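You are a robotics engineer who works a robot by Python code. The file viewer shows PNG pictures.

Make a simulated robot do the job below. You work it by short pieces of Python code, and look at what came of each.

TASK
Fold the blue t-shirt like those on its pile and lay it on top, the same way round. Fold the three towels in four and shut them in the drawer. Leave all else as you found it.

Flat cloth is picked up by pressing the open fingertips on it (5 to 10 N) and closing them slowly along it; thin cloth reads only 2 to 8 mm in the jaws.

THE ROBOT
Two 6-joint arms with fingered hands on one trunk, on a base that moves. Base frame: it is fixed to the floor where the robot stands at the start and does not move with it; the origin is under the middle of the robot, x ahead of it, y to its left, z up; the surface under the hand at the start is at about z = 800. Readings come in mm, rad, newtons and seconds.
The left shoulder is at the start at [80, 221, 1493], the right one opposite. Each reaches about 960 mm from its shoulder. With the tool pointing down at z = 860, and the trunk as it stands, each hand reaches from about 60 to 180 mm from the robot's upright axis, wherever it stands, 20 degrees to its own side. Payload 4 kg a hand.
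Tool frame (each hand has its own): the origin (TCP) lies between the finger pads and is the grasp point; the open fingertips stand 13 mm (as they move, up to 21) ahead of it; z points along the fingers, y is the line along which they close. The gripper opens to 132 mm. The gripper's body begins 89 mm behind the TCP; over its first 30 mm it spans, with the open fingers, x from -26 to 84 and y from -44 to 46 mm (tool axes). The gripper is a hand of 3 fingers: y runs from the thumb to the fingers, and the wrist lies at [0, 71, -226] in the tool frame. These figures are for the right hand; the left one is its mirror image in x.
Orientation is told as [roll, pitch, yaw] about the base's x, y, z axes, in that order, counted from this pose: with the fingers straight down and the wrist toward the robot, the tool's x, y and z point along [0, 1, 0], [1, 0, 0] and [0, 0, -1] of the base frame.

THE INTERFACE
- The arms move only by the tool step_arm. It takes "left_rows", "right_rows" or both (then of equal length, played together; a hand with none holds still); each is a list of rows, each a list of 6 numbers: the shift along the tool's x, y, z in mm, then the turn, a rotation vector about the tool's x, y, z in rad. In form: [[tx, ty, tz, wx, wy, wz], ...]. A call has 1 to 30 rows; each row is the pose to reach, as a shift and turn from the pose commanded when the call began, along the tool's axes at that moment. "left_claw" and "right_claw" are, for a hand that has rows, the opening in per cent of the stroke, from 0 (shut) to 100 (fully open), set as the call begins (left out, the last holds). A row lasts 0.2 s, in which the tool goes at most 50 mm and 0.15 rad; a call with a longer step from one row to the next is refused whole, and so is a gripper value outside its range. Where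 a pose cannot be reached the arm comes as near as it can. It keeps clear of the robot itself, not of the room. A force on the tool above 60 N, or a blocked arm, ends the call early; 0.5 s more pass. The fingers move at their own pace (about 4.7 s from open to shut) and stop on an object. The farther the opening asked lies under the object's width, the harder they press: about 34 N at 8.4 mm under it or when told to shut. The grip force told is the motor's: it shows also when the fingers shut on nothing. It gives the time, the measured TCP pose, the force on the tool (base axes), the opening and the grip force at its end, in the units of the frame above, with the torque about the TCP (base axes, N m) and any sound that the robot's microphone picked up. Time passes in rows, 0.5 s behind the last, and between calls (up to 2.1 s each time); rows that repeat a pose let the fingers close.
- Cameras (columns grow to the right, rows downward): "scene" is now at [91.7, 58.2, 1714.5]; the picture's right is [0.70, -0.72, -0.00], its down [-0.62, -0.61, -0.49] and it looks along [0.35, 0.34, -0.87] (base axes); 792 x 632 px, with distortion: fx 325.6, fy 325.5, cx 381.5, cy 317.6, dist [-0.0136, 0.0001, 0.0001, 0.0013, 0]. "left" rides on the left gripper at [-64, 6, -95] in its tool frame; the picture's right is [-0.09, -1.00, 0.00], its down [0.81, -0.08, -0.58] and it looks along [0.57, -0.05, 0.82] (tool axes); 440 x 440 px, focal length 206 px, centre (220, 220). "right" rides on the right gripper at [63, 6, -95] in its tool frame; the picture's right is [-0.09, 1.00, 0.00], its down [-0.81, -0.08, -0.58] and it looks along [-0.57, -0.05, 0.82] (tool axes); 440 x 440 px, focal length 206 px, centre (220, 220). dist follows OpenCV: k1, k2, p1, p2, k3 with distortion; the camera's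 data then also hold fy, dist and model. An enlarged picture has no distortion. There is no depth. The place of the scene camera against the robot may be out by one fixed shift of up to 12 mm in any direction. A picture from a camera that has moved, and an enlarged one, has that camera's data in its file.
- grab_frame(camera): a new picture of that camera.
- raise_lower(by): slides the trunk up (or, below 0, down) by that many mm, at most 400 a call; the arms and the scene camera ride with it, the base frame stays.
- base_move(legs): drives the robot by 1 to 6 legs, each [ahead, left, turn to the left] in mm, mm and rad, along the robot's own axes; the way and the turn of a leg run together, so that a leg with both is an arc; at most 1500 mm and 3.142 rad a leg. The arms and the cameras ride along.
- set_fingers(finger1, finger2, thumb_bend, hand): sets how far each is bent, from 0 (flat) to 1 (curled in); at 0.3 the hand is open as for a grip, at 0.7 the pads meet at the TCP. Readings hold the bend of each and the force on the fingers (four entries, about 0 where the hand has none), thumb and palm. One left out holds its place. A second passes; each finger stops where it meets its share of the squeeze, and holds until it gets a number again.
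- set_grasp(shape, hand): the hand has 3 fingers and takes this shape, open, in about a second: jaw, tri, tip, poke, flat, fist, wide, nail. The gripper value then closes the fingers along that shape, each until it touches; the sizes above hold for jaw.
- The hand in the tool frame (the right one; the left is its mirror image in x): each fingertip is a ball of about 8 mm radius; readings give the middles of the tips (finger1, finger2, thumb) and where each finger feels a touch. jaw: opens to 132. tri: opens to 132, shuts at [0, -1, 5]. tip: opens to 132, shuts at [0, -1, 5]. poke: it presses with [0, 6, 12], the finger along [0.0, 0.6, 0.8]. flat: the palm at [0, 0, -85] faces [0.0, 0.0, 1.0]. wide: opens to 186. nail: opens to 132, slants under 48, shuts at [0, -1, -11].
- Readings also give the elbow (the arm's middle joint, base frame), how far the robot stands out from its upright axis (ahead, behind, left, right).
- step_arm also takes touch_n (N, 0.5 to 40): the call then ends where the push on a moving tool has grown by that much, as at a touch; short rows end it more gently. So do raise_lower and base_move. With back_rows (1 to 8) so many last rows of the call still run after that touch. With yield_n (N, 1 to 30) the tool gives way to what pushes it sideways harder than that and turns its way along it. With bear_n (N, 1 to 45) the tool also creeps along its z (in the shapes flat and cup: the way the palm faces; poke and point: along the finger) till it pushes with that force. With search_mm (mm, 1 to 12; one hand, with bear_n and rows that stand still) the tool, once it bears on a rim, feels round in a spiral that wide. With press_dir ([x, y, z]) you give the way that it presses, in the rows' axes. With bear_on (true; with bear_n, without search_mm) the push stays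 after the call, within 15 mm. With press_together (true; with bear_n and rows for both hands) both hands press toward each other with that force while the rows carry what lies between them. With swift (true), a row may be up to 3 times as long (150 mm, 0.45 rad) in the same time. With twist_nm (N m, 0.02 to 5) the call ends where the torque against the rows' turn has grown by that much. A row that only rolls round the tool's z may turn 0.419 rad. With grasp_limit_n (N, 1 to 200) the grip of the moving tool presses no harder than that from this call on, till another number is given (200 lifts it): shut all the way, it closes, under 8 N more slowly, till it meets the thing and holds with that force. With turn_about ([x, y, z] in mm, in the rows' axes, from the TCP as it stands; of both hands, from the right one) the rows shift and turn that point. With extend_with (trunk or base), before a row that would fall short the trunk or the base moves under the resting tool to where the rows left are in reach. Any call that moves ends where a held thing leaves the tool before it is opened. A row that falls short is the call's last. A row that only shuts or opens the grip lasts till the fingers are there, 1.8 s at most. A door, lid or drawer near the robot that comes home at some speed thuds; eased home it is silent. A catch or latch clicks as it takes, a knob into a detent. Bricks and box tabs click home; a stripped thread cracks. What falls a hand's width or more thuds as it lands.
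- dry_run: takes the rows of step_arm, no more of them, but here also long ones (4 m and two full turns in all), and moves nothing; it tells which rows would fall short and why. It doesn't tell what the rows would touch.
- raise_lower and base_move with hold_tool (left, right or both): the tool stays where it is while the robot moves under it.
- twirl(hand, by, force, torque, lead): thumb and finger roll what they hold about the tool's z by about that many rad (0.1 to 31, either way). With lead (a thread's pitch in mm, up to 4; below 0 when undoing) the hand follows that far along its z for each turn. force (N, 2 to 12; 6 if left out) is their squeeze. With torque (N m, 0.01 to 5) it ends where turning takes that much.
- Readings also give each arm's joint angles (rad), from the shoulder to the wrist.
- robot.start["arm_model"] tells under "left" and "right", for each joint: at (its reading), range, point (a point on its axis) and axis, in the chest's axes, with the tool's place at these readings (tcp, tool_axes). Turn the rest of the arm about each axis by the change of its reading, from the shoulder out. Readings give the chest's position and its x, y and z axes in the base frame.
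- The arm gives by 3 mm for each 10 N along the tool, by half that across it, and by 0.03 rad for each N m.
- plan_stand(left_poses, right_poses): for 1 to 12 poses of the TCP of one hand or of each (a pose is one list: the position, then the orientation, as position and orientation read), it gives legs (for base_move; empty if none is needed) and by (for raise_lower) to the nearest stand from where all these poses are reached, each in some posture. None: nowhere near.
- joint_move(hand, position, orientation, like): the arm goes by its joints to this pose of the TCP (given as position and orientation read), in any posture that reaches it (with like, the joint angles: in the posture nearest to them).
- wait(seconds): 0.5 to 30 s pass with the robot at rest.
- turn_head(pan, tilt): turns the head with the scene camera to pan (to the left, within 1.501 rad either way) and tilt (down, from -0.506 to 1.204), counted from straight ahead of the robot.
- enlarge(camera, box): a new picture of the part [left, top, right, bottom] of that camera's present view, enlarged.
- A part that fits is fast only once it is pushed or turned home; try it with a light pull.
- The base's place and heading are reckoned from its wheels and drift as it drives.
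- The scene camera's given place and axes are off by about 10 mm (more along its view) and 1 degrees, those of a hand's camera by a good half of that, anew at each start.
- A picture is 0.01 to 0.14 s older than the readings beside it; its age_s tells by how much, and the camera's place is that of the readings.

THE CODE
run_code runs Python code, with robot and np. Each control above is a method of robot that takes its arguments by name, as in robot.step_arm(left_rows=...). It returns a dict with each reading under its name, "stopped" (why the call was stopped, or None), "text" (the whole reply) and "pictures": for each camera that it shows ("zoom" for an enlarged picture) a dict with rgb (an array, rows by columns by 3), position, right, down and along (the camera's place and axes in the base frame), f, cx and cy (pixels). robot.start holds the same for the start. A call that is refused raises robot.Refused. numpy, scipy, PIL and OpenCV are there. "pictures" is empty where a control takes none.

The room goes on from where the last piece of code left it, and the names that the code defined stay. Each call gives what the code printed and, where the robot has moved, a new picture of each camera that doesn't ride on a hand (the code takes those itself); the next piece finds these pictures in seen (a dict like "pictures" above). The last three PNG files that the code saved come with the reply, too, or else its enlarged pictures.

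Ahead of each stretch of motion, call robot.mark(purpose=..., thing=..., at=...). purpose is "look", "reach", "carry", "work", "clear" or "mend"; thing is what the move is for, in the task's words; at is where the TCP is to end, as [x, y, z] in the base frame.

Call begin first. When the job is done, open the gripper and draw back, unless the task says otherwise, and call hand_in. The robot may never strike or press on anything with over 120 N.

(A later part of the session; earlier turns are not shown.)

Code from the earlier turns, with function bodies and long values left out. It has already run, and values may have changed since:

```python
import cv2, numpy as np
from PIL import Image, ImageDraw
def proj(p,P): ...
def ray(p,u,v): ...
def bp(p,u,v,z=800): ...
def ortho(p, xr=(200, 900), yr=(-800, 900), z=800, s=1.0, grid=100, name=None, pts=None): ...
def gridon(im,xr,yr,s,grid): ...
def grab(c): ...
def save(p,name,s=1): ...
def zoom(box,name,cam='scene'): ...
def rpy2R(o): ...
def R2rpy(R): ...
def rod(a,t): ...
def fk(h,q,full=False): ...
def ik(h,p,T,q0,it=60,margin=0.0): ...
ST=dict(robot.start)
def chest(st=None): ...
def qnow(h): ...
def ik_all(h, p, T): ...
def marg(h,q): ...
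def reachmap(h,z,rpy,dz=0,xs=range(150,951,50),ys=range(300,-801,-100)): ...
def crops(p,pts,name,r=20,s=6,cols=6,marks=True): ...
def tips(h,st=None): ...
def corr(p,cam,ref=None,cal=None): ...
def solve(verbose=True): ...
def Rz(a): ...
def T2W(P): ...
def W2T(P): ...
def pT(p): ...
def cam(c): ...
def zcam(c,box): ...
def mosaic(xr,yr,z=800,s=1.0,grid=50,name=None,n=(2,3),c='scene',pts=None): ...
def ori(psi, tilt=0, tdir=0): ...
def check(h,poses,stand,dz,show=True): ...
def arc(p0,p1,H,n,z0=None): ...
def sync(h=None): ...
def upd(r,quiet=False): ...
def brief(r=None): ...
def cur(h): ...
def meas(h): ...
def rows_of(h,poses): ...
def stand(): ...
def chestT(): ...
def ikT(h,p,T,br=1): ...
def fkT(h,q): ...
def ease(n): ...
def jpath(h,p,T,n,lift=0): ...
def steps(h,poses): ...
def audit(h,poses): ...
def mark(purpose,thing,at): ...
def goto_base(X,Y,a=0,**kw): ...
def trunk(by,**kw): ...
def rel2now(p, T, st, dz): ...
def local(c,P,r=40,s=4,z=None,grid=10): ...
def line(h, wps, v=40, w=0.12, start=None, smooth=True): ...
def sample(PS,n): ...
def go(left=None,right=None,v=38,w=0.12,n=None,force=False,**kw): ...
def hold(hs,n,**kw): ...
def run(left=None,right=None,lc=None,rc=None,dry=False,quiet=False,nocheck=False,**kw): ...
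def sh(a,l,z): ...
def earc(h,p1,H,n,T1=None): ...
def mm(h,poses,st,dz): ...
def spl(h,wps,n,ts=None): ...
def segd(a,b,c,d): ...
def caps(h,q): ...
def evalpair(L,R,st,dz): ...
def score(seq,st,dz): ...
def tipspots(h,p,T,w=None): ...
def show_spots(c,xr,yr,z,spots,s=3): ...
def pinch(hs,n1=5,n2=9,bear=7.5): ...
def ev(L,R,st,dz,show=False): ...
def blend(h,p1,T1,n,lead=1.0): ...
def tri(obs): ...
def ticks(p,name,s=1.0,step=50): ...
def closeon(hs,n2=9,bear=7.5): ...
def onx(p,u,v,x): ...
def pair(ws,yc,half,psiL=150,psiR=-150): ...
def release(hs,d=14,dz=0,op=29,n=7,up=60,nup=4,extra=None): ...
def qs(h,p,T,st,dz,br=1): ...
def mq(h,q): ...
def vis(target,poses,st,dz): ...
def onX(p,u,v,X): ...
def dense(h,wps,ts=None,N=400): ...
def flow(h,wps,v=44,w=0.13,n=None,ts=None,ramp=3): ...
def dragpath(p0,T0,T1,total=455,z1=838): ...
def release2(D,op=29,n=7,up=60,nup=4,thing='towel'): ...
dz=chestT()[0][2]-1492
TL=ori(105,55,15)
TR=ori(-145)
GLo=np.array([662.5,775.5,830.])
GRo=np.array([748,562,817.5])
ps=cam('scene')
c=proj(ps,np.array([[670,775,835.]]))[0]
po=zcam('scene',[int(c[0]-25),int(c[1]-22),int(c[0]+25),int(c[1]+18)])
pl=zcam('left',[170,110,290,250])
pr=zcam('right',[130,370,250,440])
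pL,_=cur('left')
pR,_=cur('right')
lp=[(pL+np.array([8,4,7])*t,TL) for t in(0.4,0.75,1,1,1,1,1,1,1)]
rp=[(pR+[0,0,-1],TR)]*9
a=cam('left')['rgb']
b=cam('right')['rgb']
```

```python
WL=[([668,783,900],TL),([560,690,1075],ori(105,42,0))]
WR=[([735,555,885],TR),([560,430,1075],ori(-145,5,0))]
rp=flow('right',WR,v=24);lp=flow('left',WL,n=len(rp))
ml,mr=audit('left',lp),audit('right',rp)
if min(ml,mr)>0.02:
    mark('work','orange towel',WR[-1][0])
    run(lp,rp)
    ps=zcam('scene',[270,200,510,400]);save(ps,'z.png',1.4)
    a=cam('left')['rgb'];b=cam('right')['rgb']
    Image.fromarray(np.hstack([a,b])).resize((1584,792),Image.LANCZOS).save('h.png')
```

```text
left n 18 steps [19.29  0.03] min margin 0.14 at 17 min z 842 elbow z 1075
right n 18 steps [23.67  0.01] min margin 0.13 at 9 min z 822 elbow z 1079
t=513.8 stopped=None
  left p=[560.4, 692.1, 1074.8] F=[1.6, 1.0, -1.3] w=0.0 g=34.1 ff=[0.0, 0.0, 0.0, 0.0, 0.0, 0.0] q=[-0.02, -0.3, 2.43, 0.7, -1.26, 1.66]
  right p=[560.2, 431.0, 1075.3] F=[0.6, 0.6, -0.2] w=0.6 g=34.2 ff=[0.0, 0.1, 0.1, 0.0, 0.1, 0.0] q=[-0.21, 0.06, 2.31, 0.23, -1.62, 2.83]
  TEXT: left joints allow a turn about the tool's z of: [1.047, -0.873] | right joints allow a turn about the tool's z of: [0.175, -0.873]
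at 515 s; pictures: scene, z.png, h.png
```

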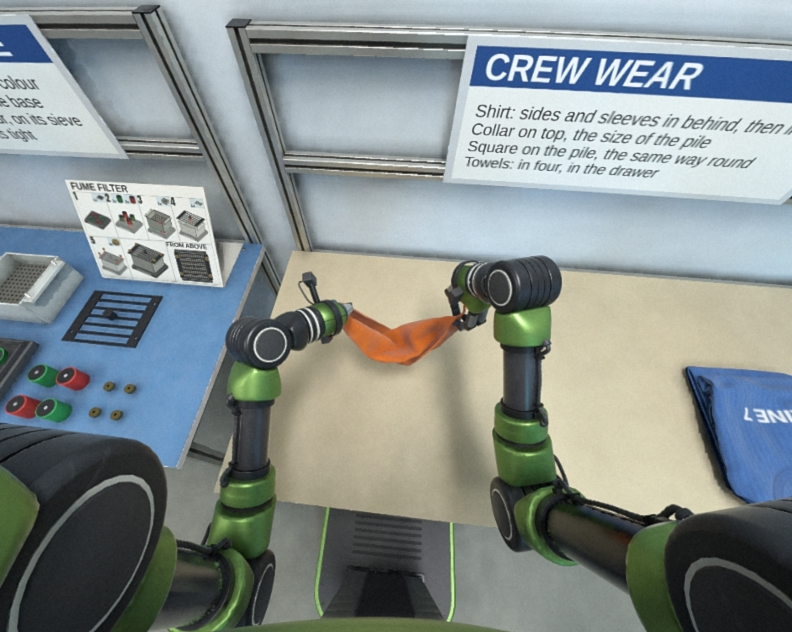

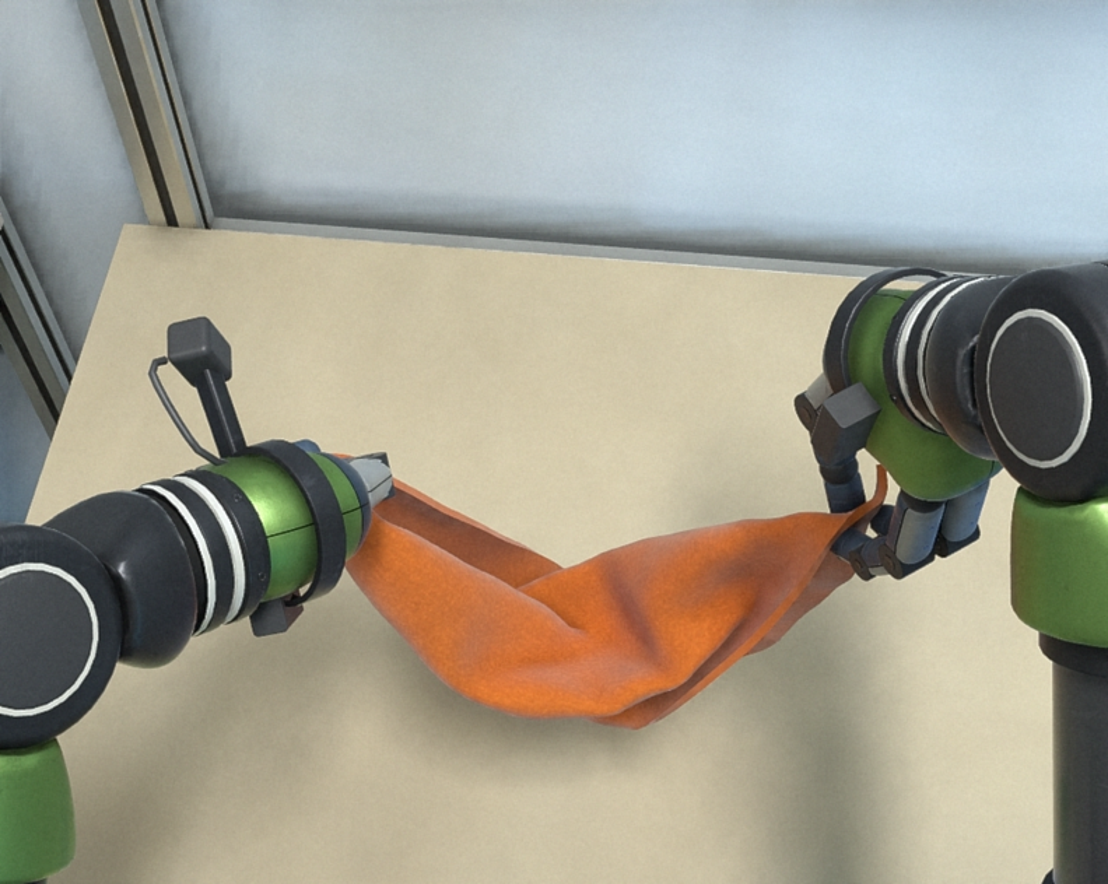

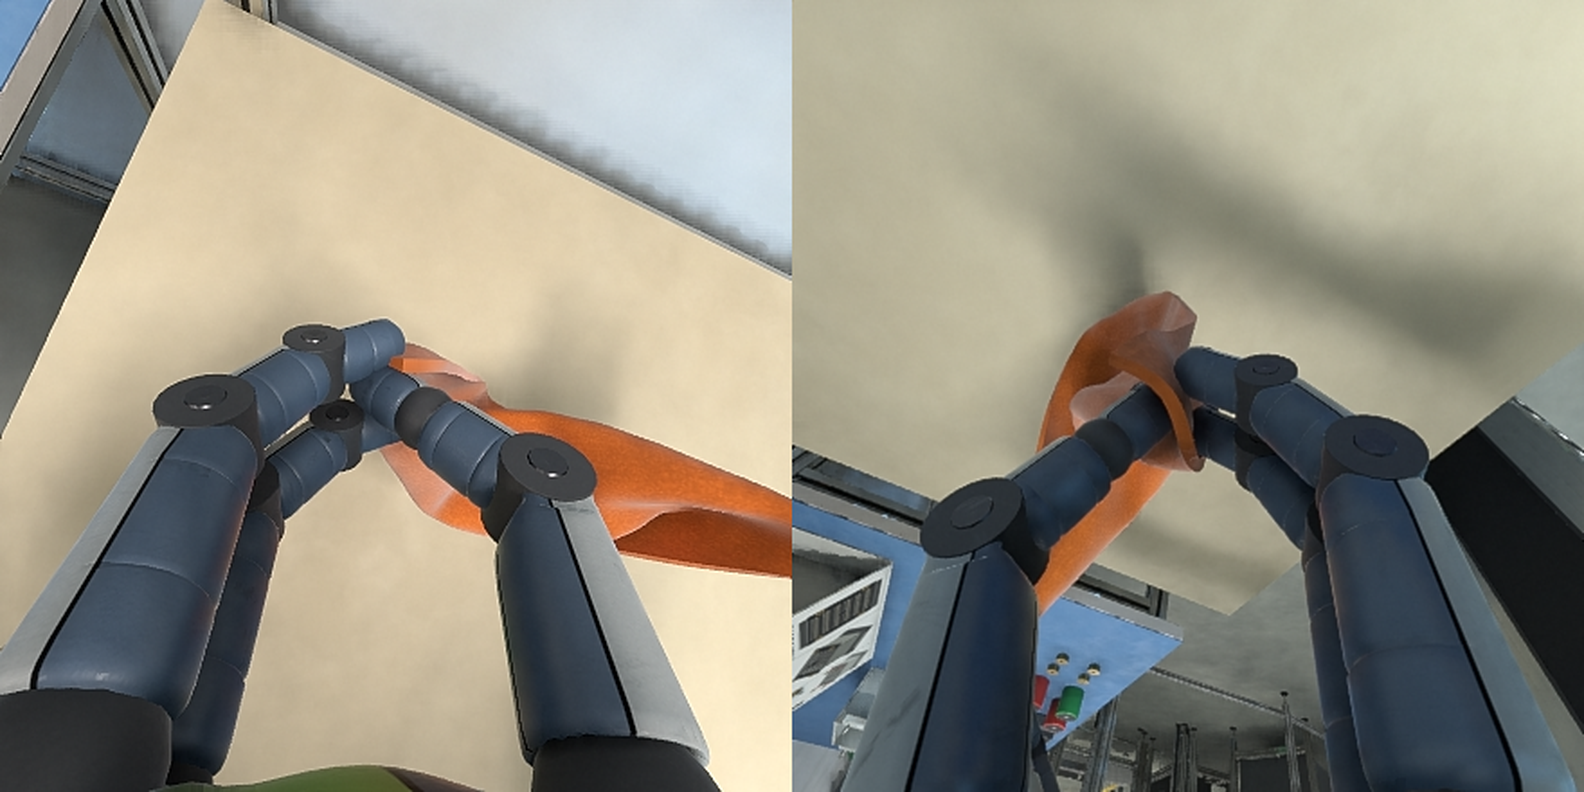

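```python
WL=[([545,735,1085],ori(110,42,0))];WR=[([545,340,1085],ori(-148,5,0))]
rp=flow('right',WR,v=16);lp=flow('left',WL,n=len(rp))
ml,mr=audit('left',lp),audit('right',rp)
mark('work','orange towel',WR[-1][0])
run(lp,rp)
ps=zcam('scene',[280,220,540,420]);ticks(ps,'z.png',1.5)
pl=cam('left');pr=cam('right')
Image.fromarray(np.hstack([pl['rgb'],pr['rgb']])).resize((1584,792),Image.LANCZOS).save('h.png')
```

```text
left n 9 steps [7.46 0.01] min margin 0.10 at 8 min z 1075 elbow z 1082
right n 9 steps [14.12  0.01] min margin 0.17 at 0 min z 1075 elbow z 1077
t=517.0 stopped=None
  left p=[545.1, 736.4, 1085.0] F=[1.8, 0.3, -1.1] w=0.0 g=33.9 ff=[0.1, 0.0, 0.0, 0.0, 0.0, 0.1] q=[0.18, -0.35, 2.48, 0.84, -1.33, 1.6]
  right p=[544.7, 341.0, 1085.3] F=[0.4, 0.5, 0.2] w=0.6 g=34.1 ff=[0.0, 0.0, 0.1, 0.0, 0.0, 0.0] q=[0.06, 0.02, 2.39, 0.38, -1.71, 2.7]
  TEXT: left joints allow a turn about the tool's z of: [0.873, -1.047] | right joints allow a turn about the tool's z of: [0.349, -0.698]
at 518 s; pictures: scene, z.png, h.png
```

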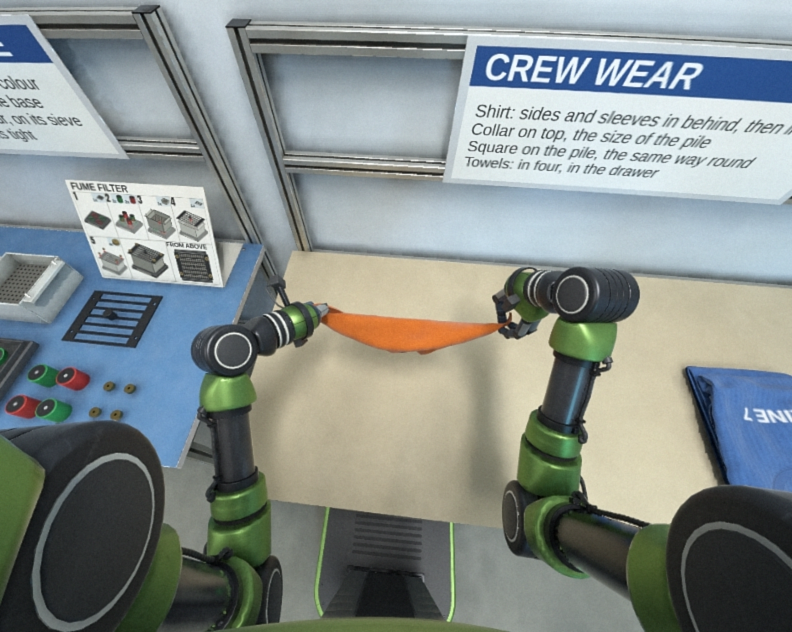

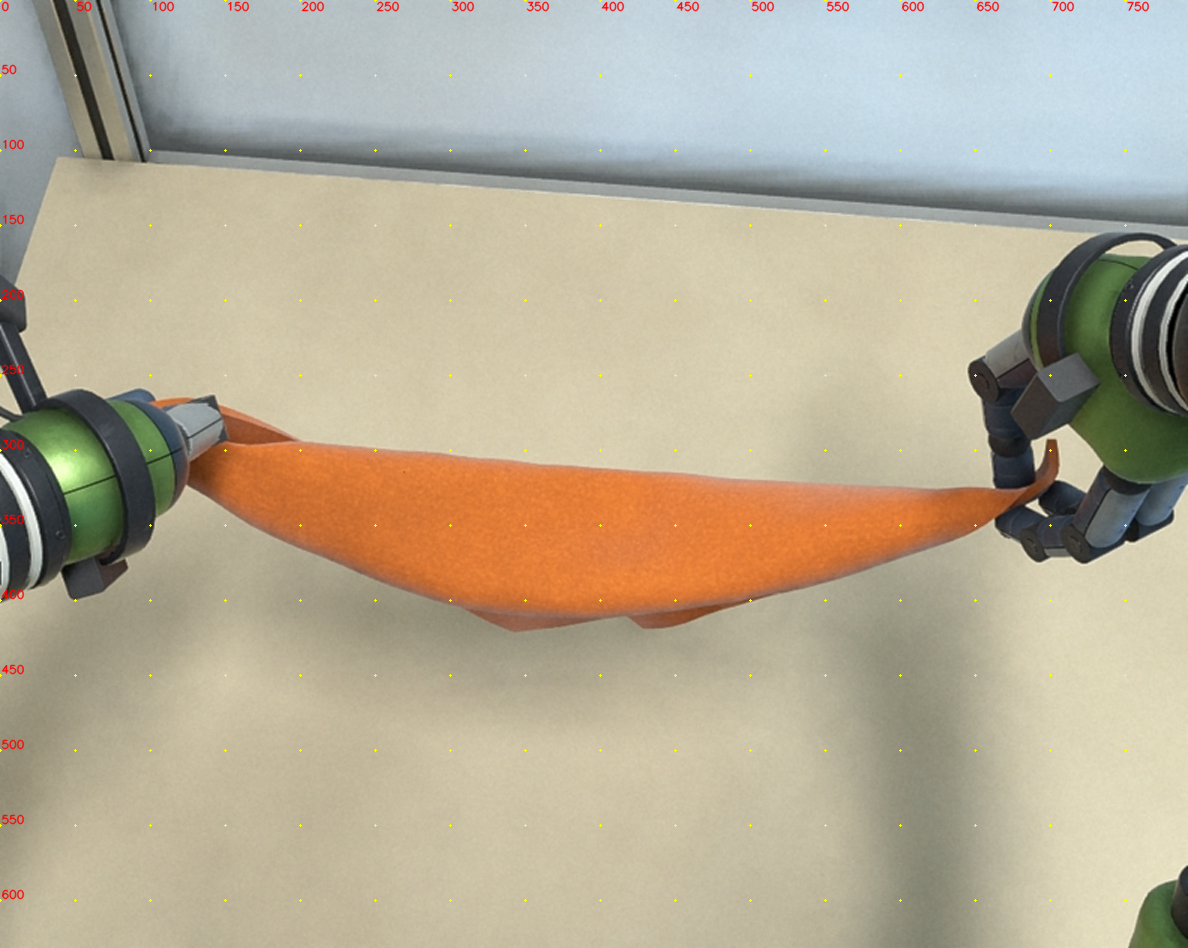

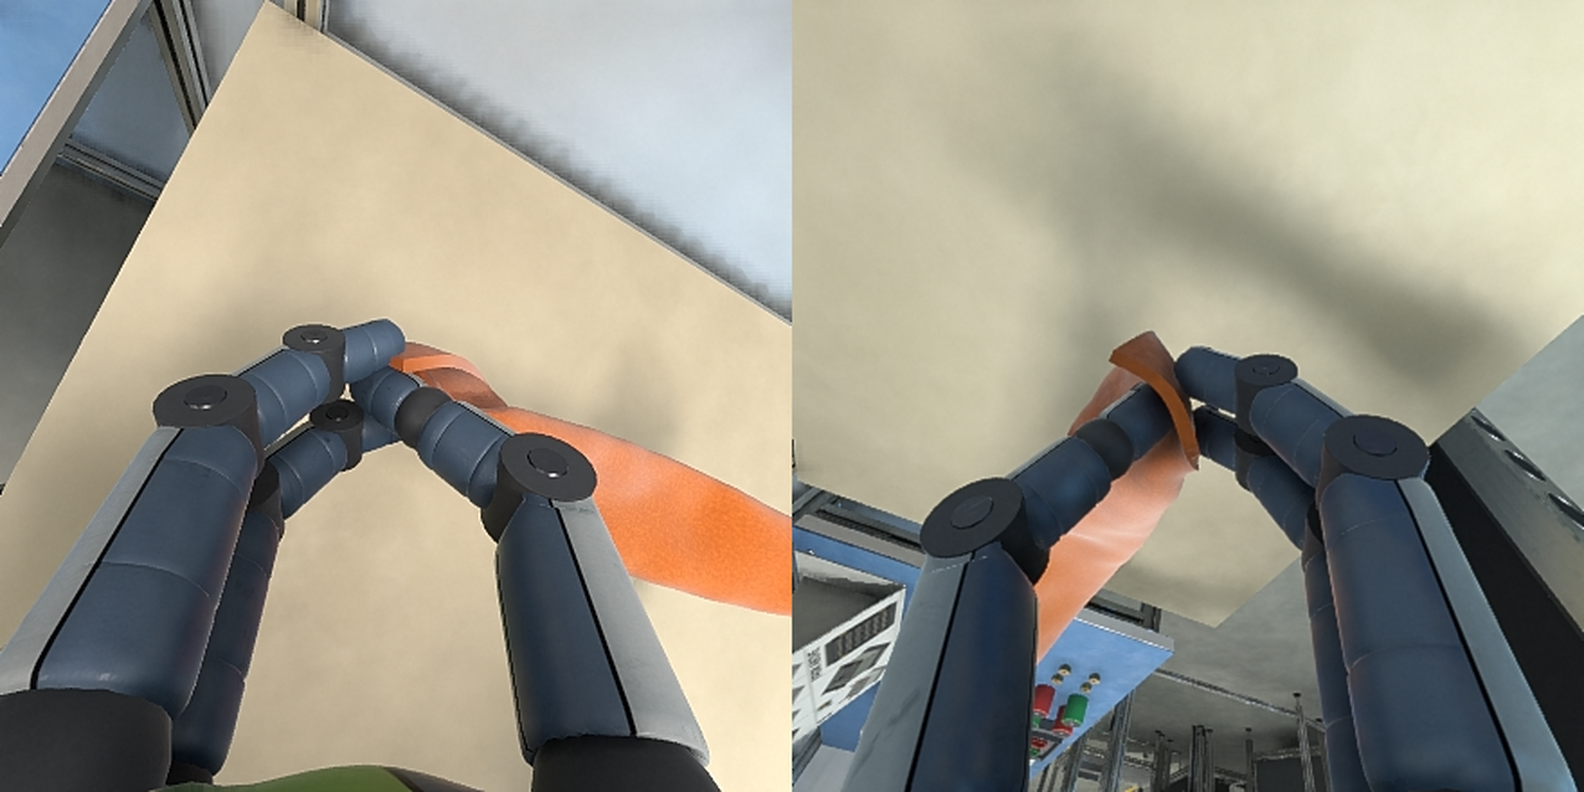

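```python
ws=[(562,1052),(618,1005),(690,930),(752,862)]
WL=[([x,736,z],ori(110,42,0)) for x,z in ws];WR=[([x,334,z],ori(-150,t,0)) for (x,z),t in zip(ws,(5,3,0,0))]
rp=flow('right',WR,v=22);lp=flow('left',WL,n=len(rp))
ml,mr=audit('left',lp),audit('right',rp)
mark('work','orange towel',WR[-1][0])
run(lp,rp)
mosaic((480,860),(280,800),s=2.2,z=806,name='m.png',n=(2,2));
```

```text
left n 17 steps [21.15  0.  ] min margin 0.11 at 0 min z 862 elbow z 1075
right n 17 steps [21.18  0.02] min margin 0.20 at 0 min z 862 elbow z 1076
t=521.9 stopped=None
  left p=[752.5, 737.8, 862.6] F=[1.0, 1.1, -0.6] w=0.0 g=33.6 ff=[0.0, 0.1, 0.0, 0.0, 0.1, 0.0] q=[0.09, 0.13, 1.35, 1.08, -0.86, 1.06]
  right p=[752.1, 334.7, 862.9] F=[-0.1, 0.2, 0.4] w=1.0 g=34.0 ff=[0.0, 0.1, 0.0, 0.0, 0.0, 0.1] q=[0.04, 0.4, 1.19, 0.41, -1.01, 2.46]
  TEXT: left joints allow a turn about the tool's z of: [5.061, -1.047] | right joints allow a turn about the tool's z of: [0.349, -1.571]
at 522 s; pictures: scene, m.png
```

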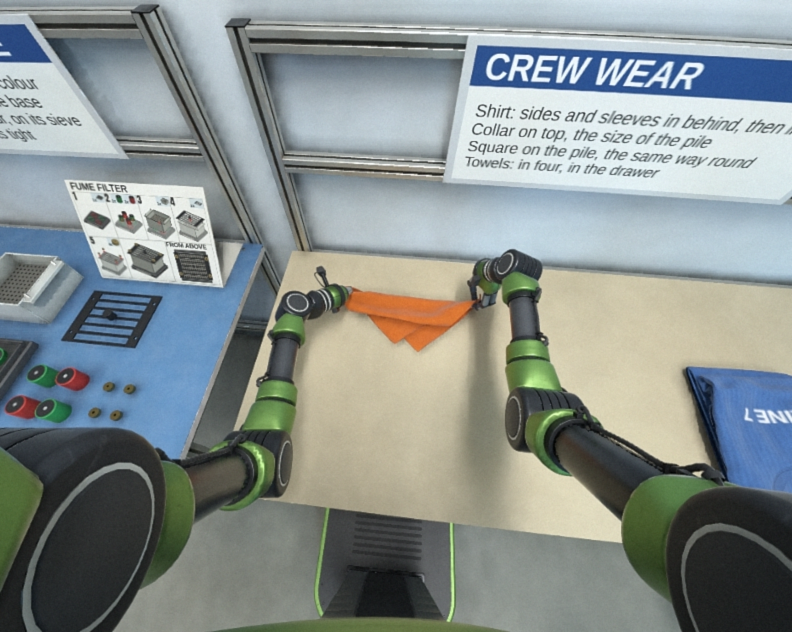

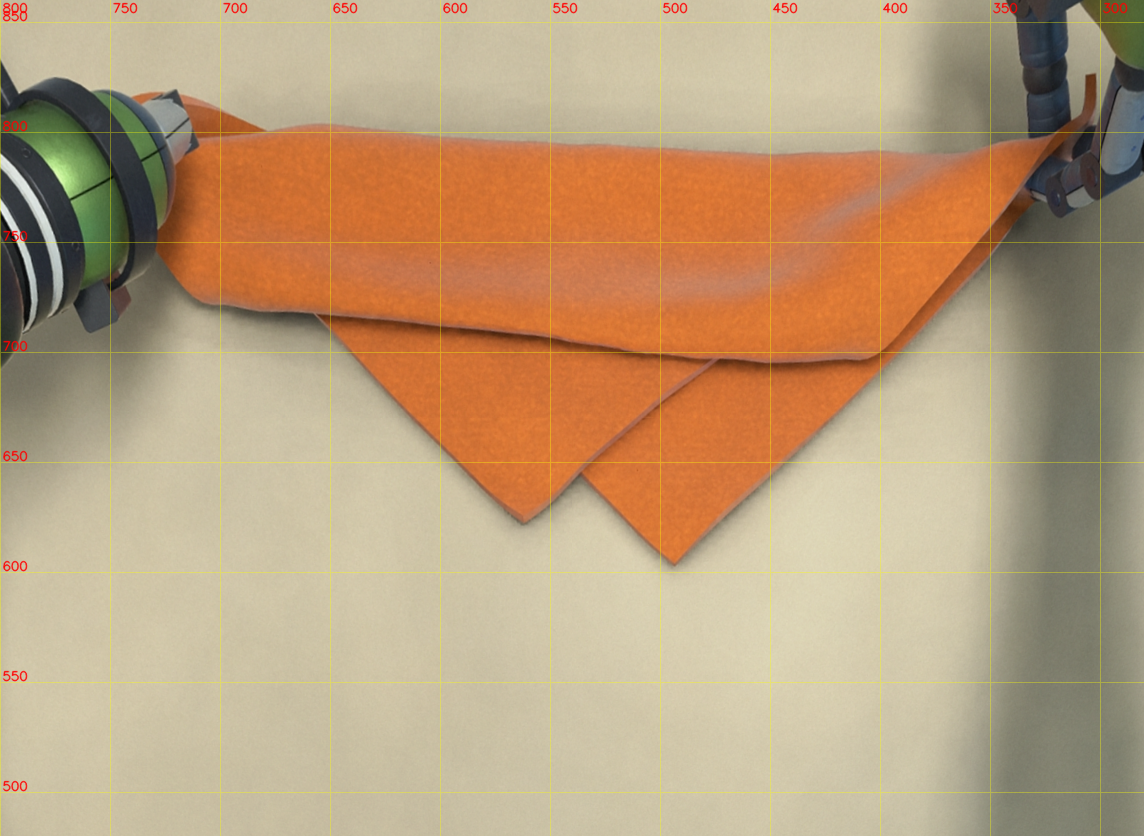

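```python
WL=[([768,546,842],ori(110,42,-5))];WR=[([768,142,836],ori(-155))]
rp=flow('right',WR,v=22);lp=flow('left',WL,n=len(rp))
ml,mr=audit('left',lp),audit('right',rp)
print(ev(WL[-1],([655,305,816],ori(-172)),stand(),dz,True))
if min(ml,mr)>0.03:
    mark('work','orange towel',WR[-1][0])
    run(lp,rp)
    mosaic((520,860),(100,620),s=2.2,z=805,name='m.png',n=(2,2));
```

```text
left n 12 steps [20.18  0.01] min margin 1.05 at 11 min z 842 elbow z 1086
right n 12 steps [20.46  0.01] min margin 0.55 at 0 min z 836 elbow z 1124
[-0.3   0.28  1.06  1.15 -0.49  1.13] [ 0.06  0.13  1.43  0.16 -0.87  2.89]
(0.11, 163)
t=525.6 stopped=None
  left p=[768.7, 547.2, 842.5] F=[1.6, 1.6, -0.7] w=0.0 g=33.9 ff=[0.0, 0.0, 0.0, 0.1, 0.0, 0.1] q=[-0.3, 0.26, 1.1, 1.12, -0.49, 1.15]
  right p=[767.8, 142.8, 836.8] F=[0.0, 0.4, 0.2] w=0.6 g=33.9 ff=[0.1, 0.0, 0.0, 0.0, 0.0, 0.1] q=[0.37, 0.61, 0.77, 0.61, -0.94, 2.08]
  TEXT: left joints allow a turn about the tool's z of: [5.411, -0.349] | right joints allow a turn about the tool's z of: [0.524, -0.524]
at 526 s; pictures: scene, m.png
```

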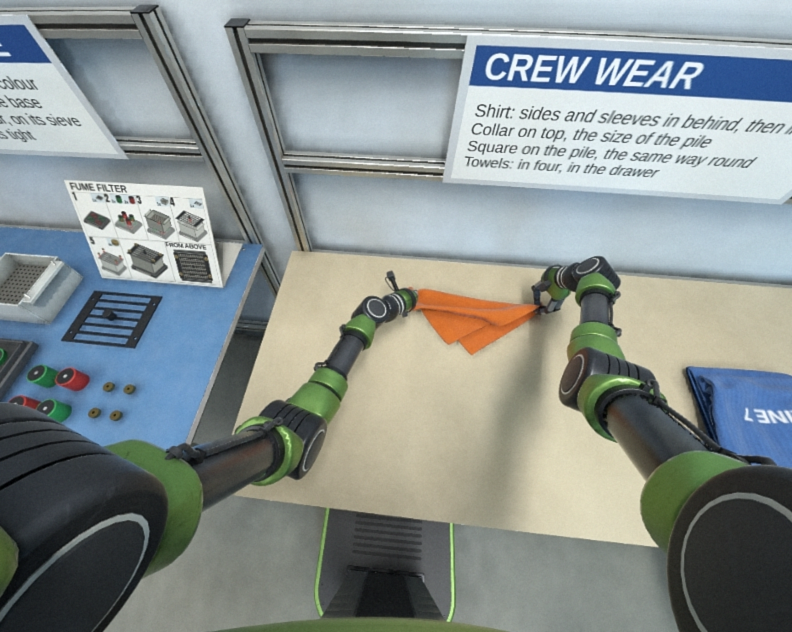

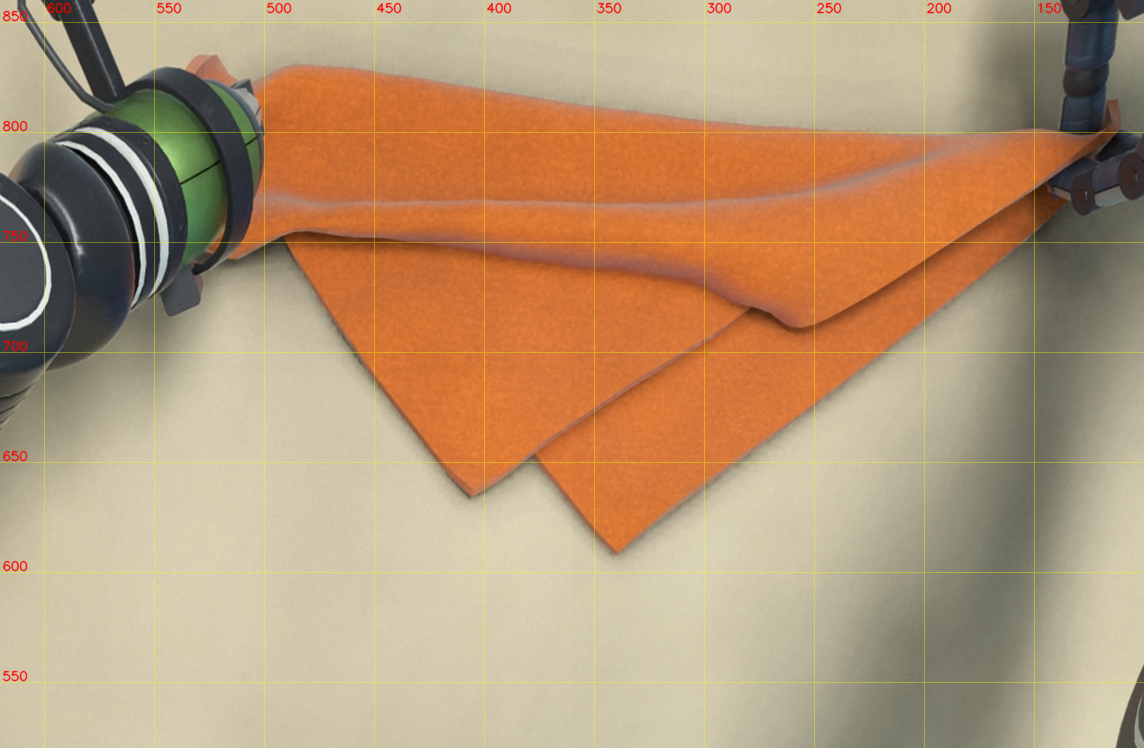

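```python
p,T=cur('right');GY=np.array([654,332,816.]);TY=ori(-75)
mark('clear','orange towel',p+[0,0,45])
run(None,[(p,T)]*3+[(p+[-1,-3,4],T),(p+[-2,-6,14],T),(p+[-4,-6,30],T)],rc=29,quiet=True,nocheck=True)
rp=flow('right',[(p+[-20,10,58],ori(-145)),([690,270,890],ori(-100)),(GY+[0,0,44],TY)],v=30,w=0.14,ramp=2);m=audit('right',rp)
mark('reach','orange towel',GY+[0,0,44])
run(None,rp)
a=show_spots('right',(580,740),(250,410),805,tipspots('right',GY,TY),s=5);Image.fromarray(a).save('o.png')
ph=cam('right');save(ph,'h.png',1.6)
```

```text
right n 12 steps [24.17  0.13] min margin 0.18 at 11 min z 860 elbow z 1114
t=531.8 stopped=None
  left p=[768.5, 547.9, 842.5] F=[1.5, 1.6, -1.0] w=0.0 g=33.8 ff=[0.0, 0.1, 0.1, 0.0, 0.0, 0.0] q=[-0.3, 0.26, 1.1, 1.12, -0.49, 1.15]
  right p=[654.4, 333.3, 860.6] F=[0.2, -0.3, 0.5] w=40.0 g=0.1 ff=[0.0, 0.1, 0.0, 0.1, 0.0, 0.0] q=[0.11, 0.36, 1.25, 0.66, -1.83, 1.31]
  TEXT: right joints allow a turn about the tool's z of: [1.571, -0.349]
at 532 s; pictures: scene, o.png, h.png
```

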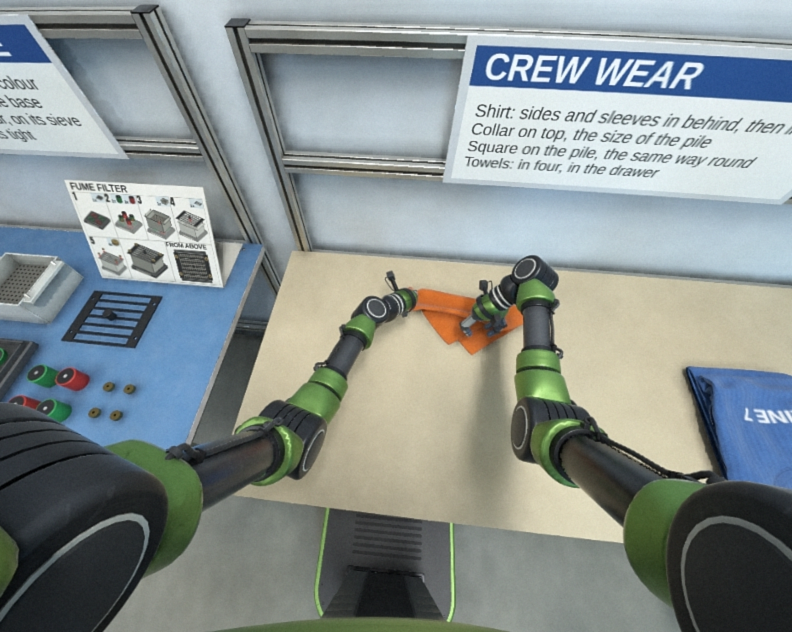

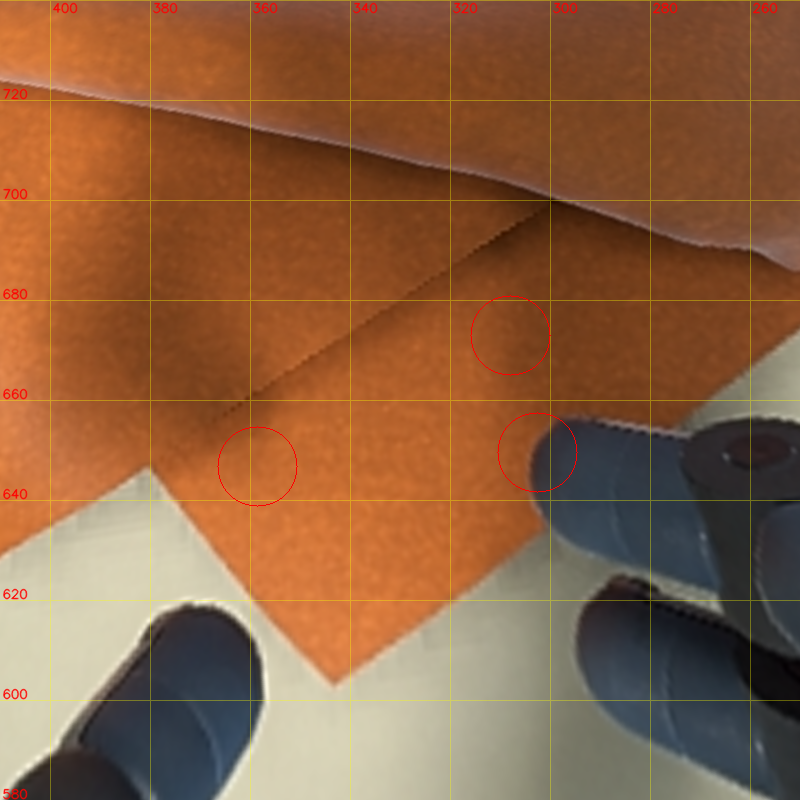

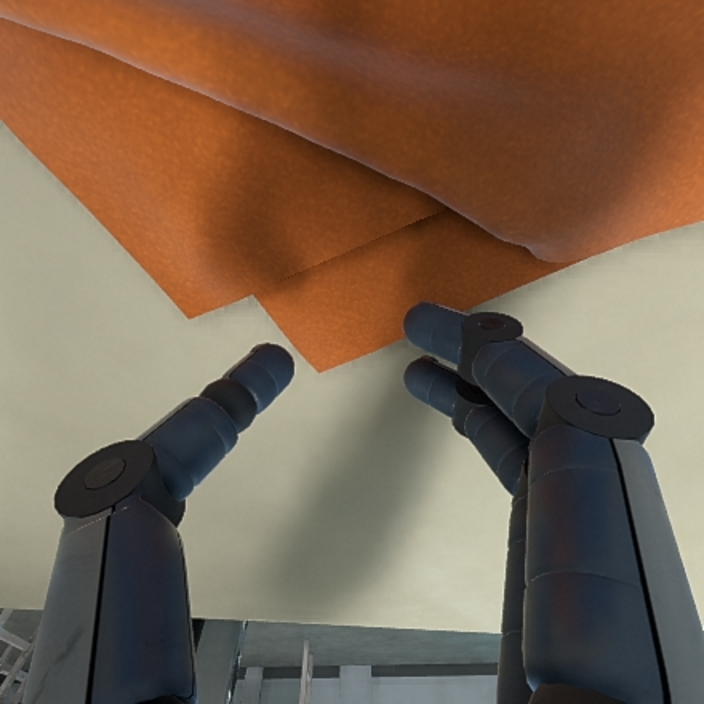

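```python
mark('reach','orange towel',[648,334,816])
go(None,[([648,332.5,822],TY)],n=3,quiet=True)
pinch(['right'])
ph=cam('right');save(ph,'h.png',2)
```

```text
right n 3 steps [15.39  0.  ] min margin 0.21 at 0 min z 822 elbow z 1114
  down [([648.6, 333.3, 817.2], [-0.9, -1.1, 7.7])]
t=538.3 stopped=None
  left p=[768.3, 548.0, 842.8] F=[1.3, 1.6, -0.8] w=0.0 g=34.2 ff=[0.0, 0.0, 0.0, 0.0, 0.0, 0.1] q=[-0.3, 0.26, 1.1, 1.12, -0.49, 1.15]
  right p=[649.1, 333.3, 817.2] F=[0.7, -0.8, 6.8] w=0.0 g=33.5 ff=[0.0, 0.1, 0.0, 0.0, 0.0, 0.0] q=[0.11, 0.36, 1.12, 0.65, -1.73, 1.23]
  TEXT: right joints allow a turn about the tool's z of: [1.571, -0.873]
  tips [[11.8, 8.9, 4.3], [-12.4, 6.4, 3.7], [0.8, -6.8, 3.8]]
at 538 s; pictures: scene, h.png
```

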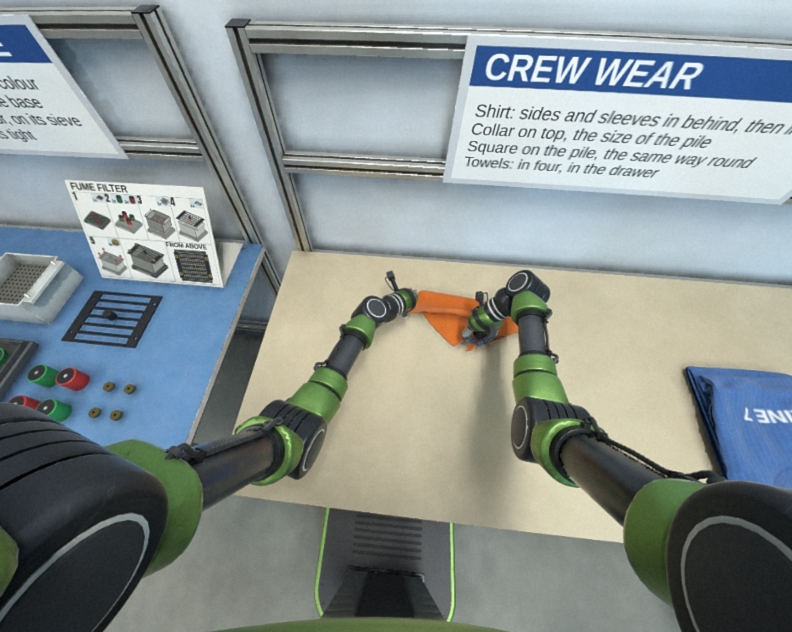

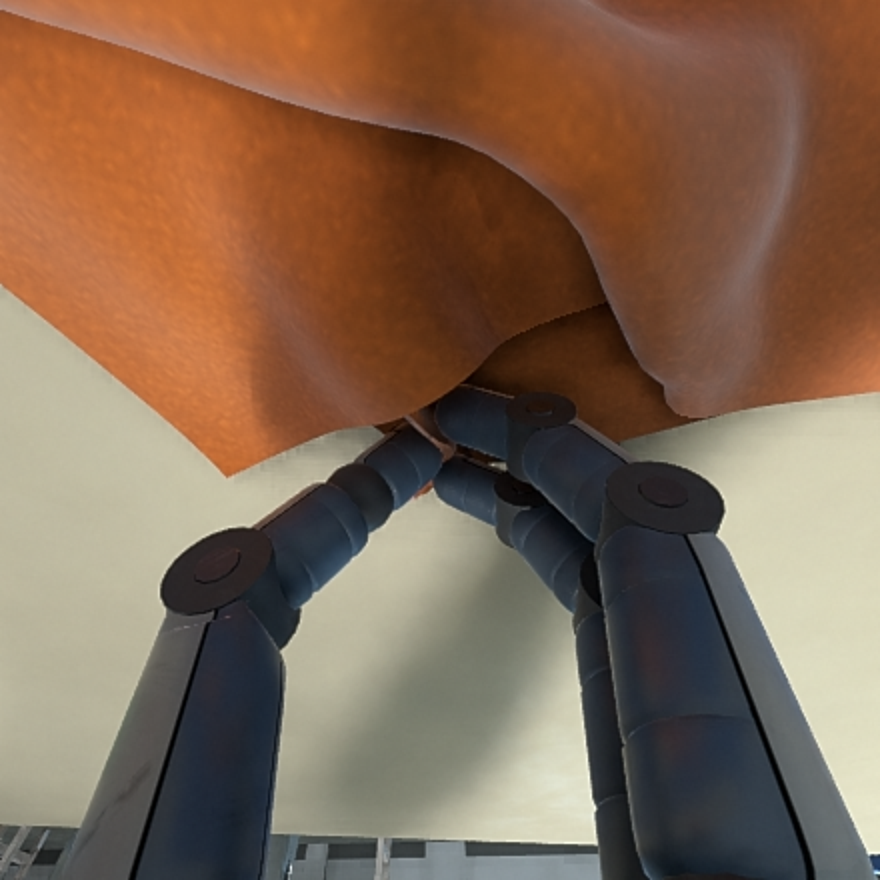

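```python
WL=[([740,555,900],ori(110,42,-3)),([570,570,1070],ori(115,42,0))]
WR=[([640,320,890],ori(-75,10,0)),([570,275,1070],ori(-65,36,-3))]
rp=flow('right',WR,v=24);lp=flow('left',WL,n=len(rp))
ml,mr=audit('left',lp),audit('right',rp)
print(max(np.linalg.norm(a[0]-b[0]) for a,b in zip(lp,rp)))
if min(ml,mr)>0.02:
    mark('work','orange towel',np.array(WR[-1][0])+[0,0,70])
    run(lp,rp,quiet=True)
    trunk(70)
    ps=zcam('scene',[350,215,570,405]);ticks(ps,'z.png',1.5)
    pl=cam('left');pr=cam('right')
    Image.fromarray(np.hstack([pl['rgb'],pr['rgb']])).resize((1584,792),Image.LANCZOS).save('h.png')
```

```text
left n 15 steps [24.66  0.01] min margin 0.25 at 14 min z 848 elbow z 1075
right n 15 steps [22.08  0.06] min margin -0.07 at 14 min z 821 elbow z 1076
295.0
at 538 s; pictures: none, as the robot has not moved
```

```python
WL=[([735,555,890],ori(110,42,-3)),([565,570,1010],ori(115,42,0))]
WR=[([638,320,880],ori(-75,10,0)),([565,275,1010],ori(-68,36,-3))]
rp=flow('right',WR,v=22);lp=flow('left',WL,n=len(rp))
ml,mr=audit('left',lp),audit('right',rp)
if min(ml,mr)>0.02:
    mark('work','orange towel',np.array(WR[-1][0])+[0,0,130])
    run(lp,rp,quiet=True)
    trunk(130)
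    ps=zcam('scene',[340,225,560,415]);ticks(ps,'z.png',1.5)
    pl=cam('left');pr=cam('right')
    Image.fromarray(np.hstack([pl['rgb'],pr['rgb']])).resize((1584,792),Image.LANCZOS).save('h.png')
```

```text
left n 13 steps [25.68  0.01] min margin 0.37 at 12 min z 847 elbow z 1075
right n 13 steps [21.38  0.07] min margin 0.10 at 12 min z 820 elbow z 1074
t=543.4 stopped=None
  left p=[565.3, 572.0, 1139.5] F=[1.6, 0.2, -1.4] w=0.0 g=34.0 ff=[0.1, 0.1, 0.0, 0.0, 0.0, 0.0] q=[-0.5, -0.3, 2.2, 0.26, -0.75, 2.15]
  right p=[564.6, 274.6, 1137.7] F=[0.3, 1.9, -0.3] w=0.0 g=34.4 ff=[0.1, 0.0, 0.0, 0.1, 0.0, 0.0] q=[0.36, -0.13, 2.21, 0.73, -1.91, 0.95]
at 545 s; pictures: scene, z.png, h.png
```

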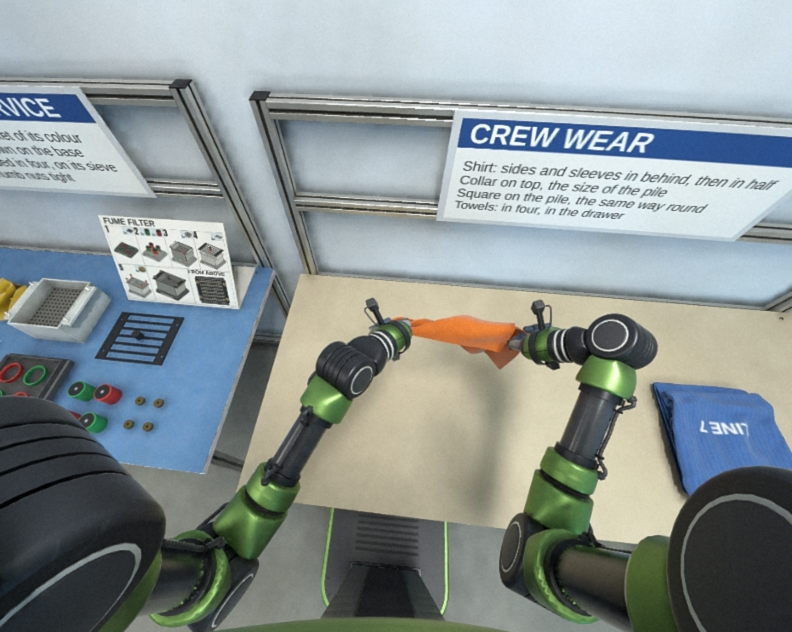

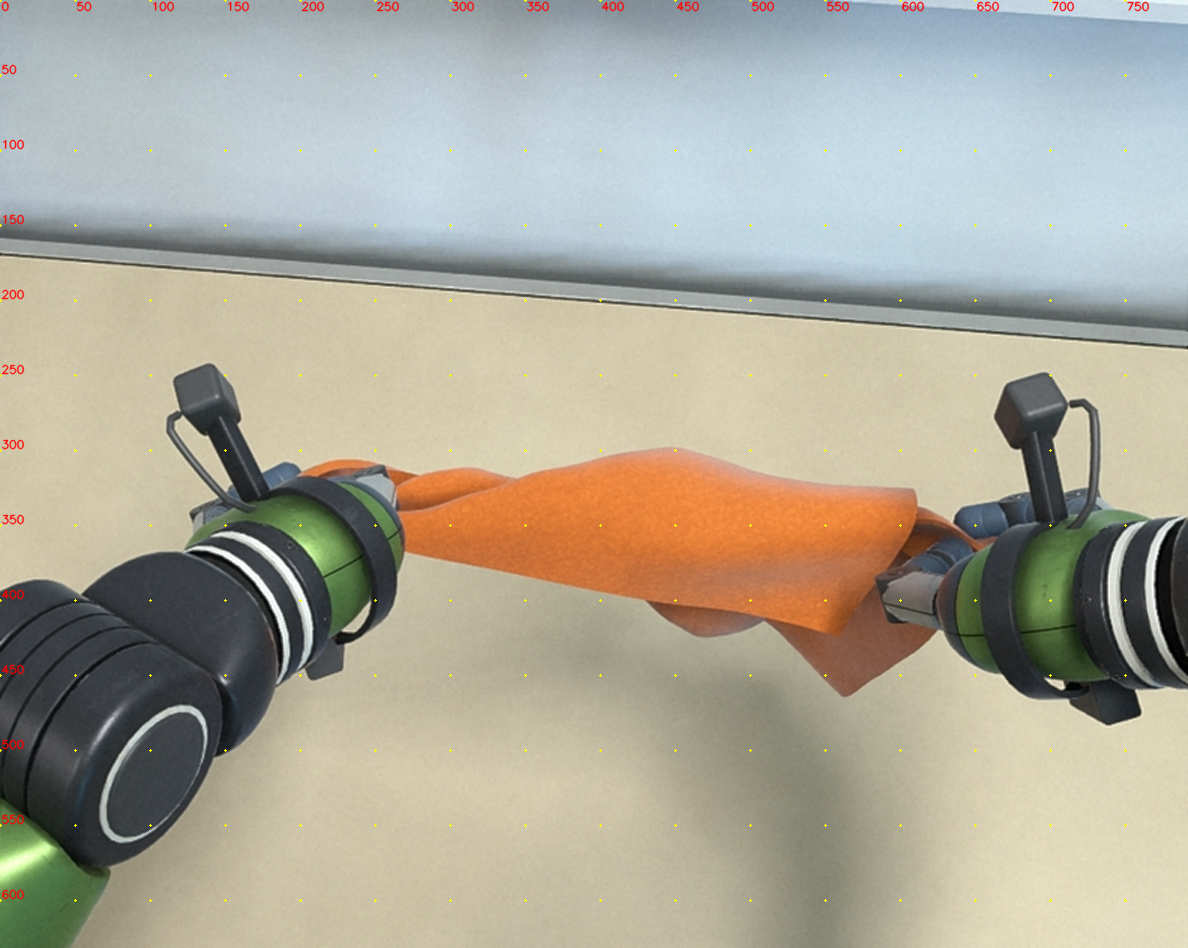

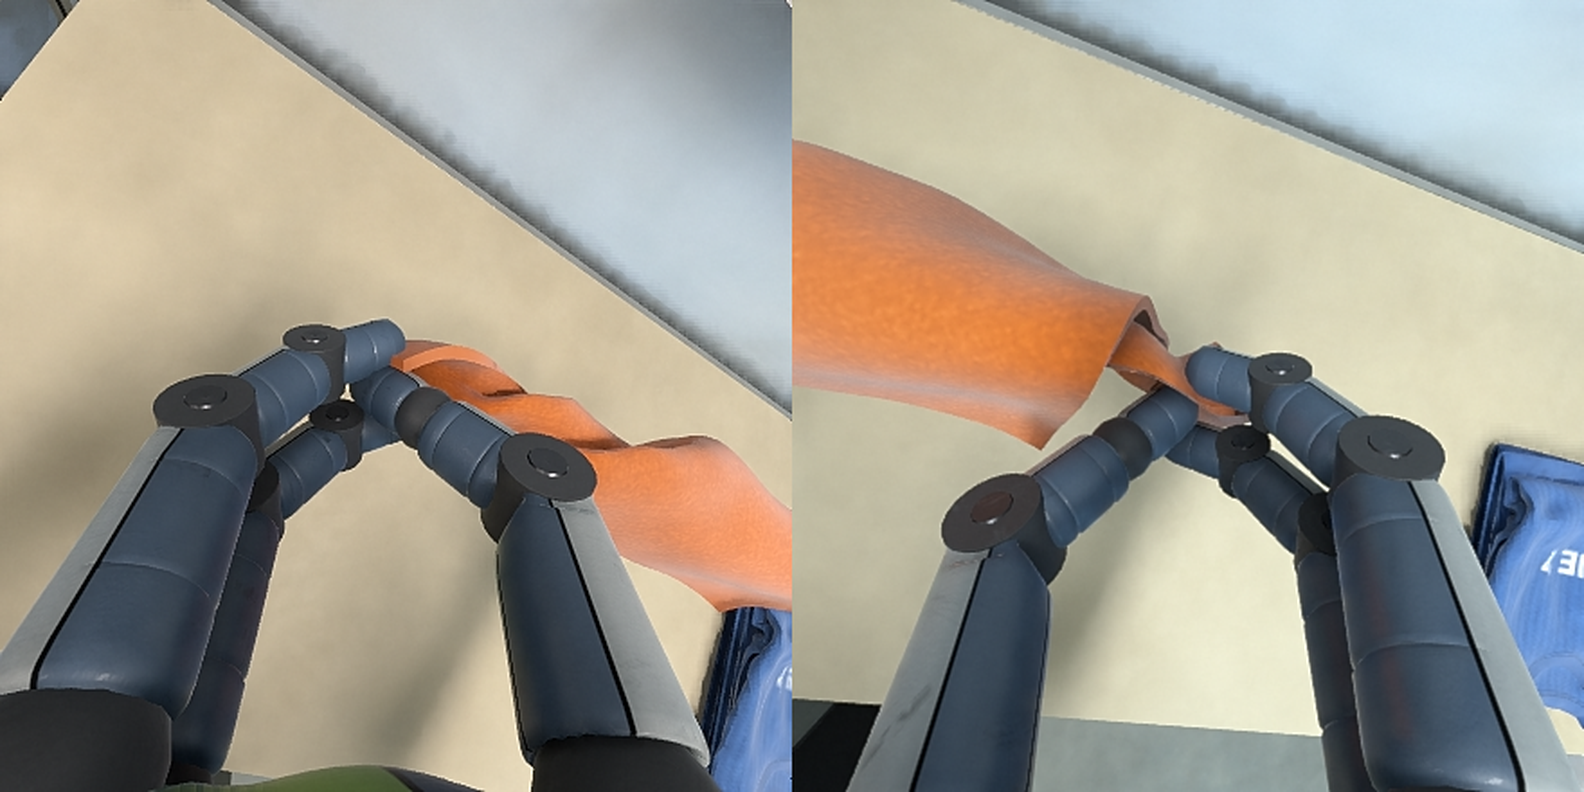

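```python
p=cam('scene');save(p,'s.png',1.3)
print(p['position'],cur('left')[0],cur('right')[0],stand(),chestT()[0])
print(proj(p,np.array([cur('left')[0],cur('right')[0]])))
l=cam('left');r=cam('right')
Image.fromarray(np.hstack([l['rgb'],r['rgb']])).resize((1600,800),Image.BICUBIC).save('h.png')
uv=proj(p,np.array([cur('left')[0],cur('right')[0]]))
c=uv.mean(0)
z=zcam('scene',[c[0]-130,c[1]-60,c[0]+130,c[1]+170]);save(z,'z.png',1.3)
print(z['rgb'].shape)
```

```text
[ 193.11  548.11 1787.72] [ 565.35  572.03 1139.5 ] [ 564.63  274.58 1137.7 ] [ 80.72 539.11   0.01] [  82.91  539.76 1581.3 ]
[[390.25 325.59]
 [522.23 336.96]]
(632, 792, 3)
at 546 s; pictures: s.png, h.png, z.png
```

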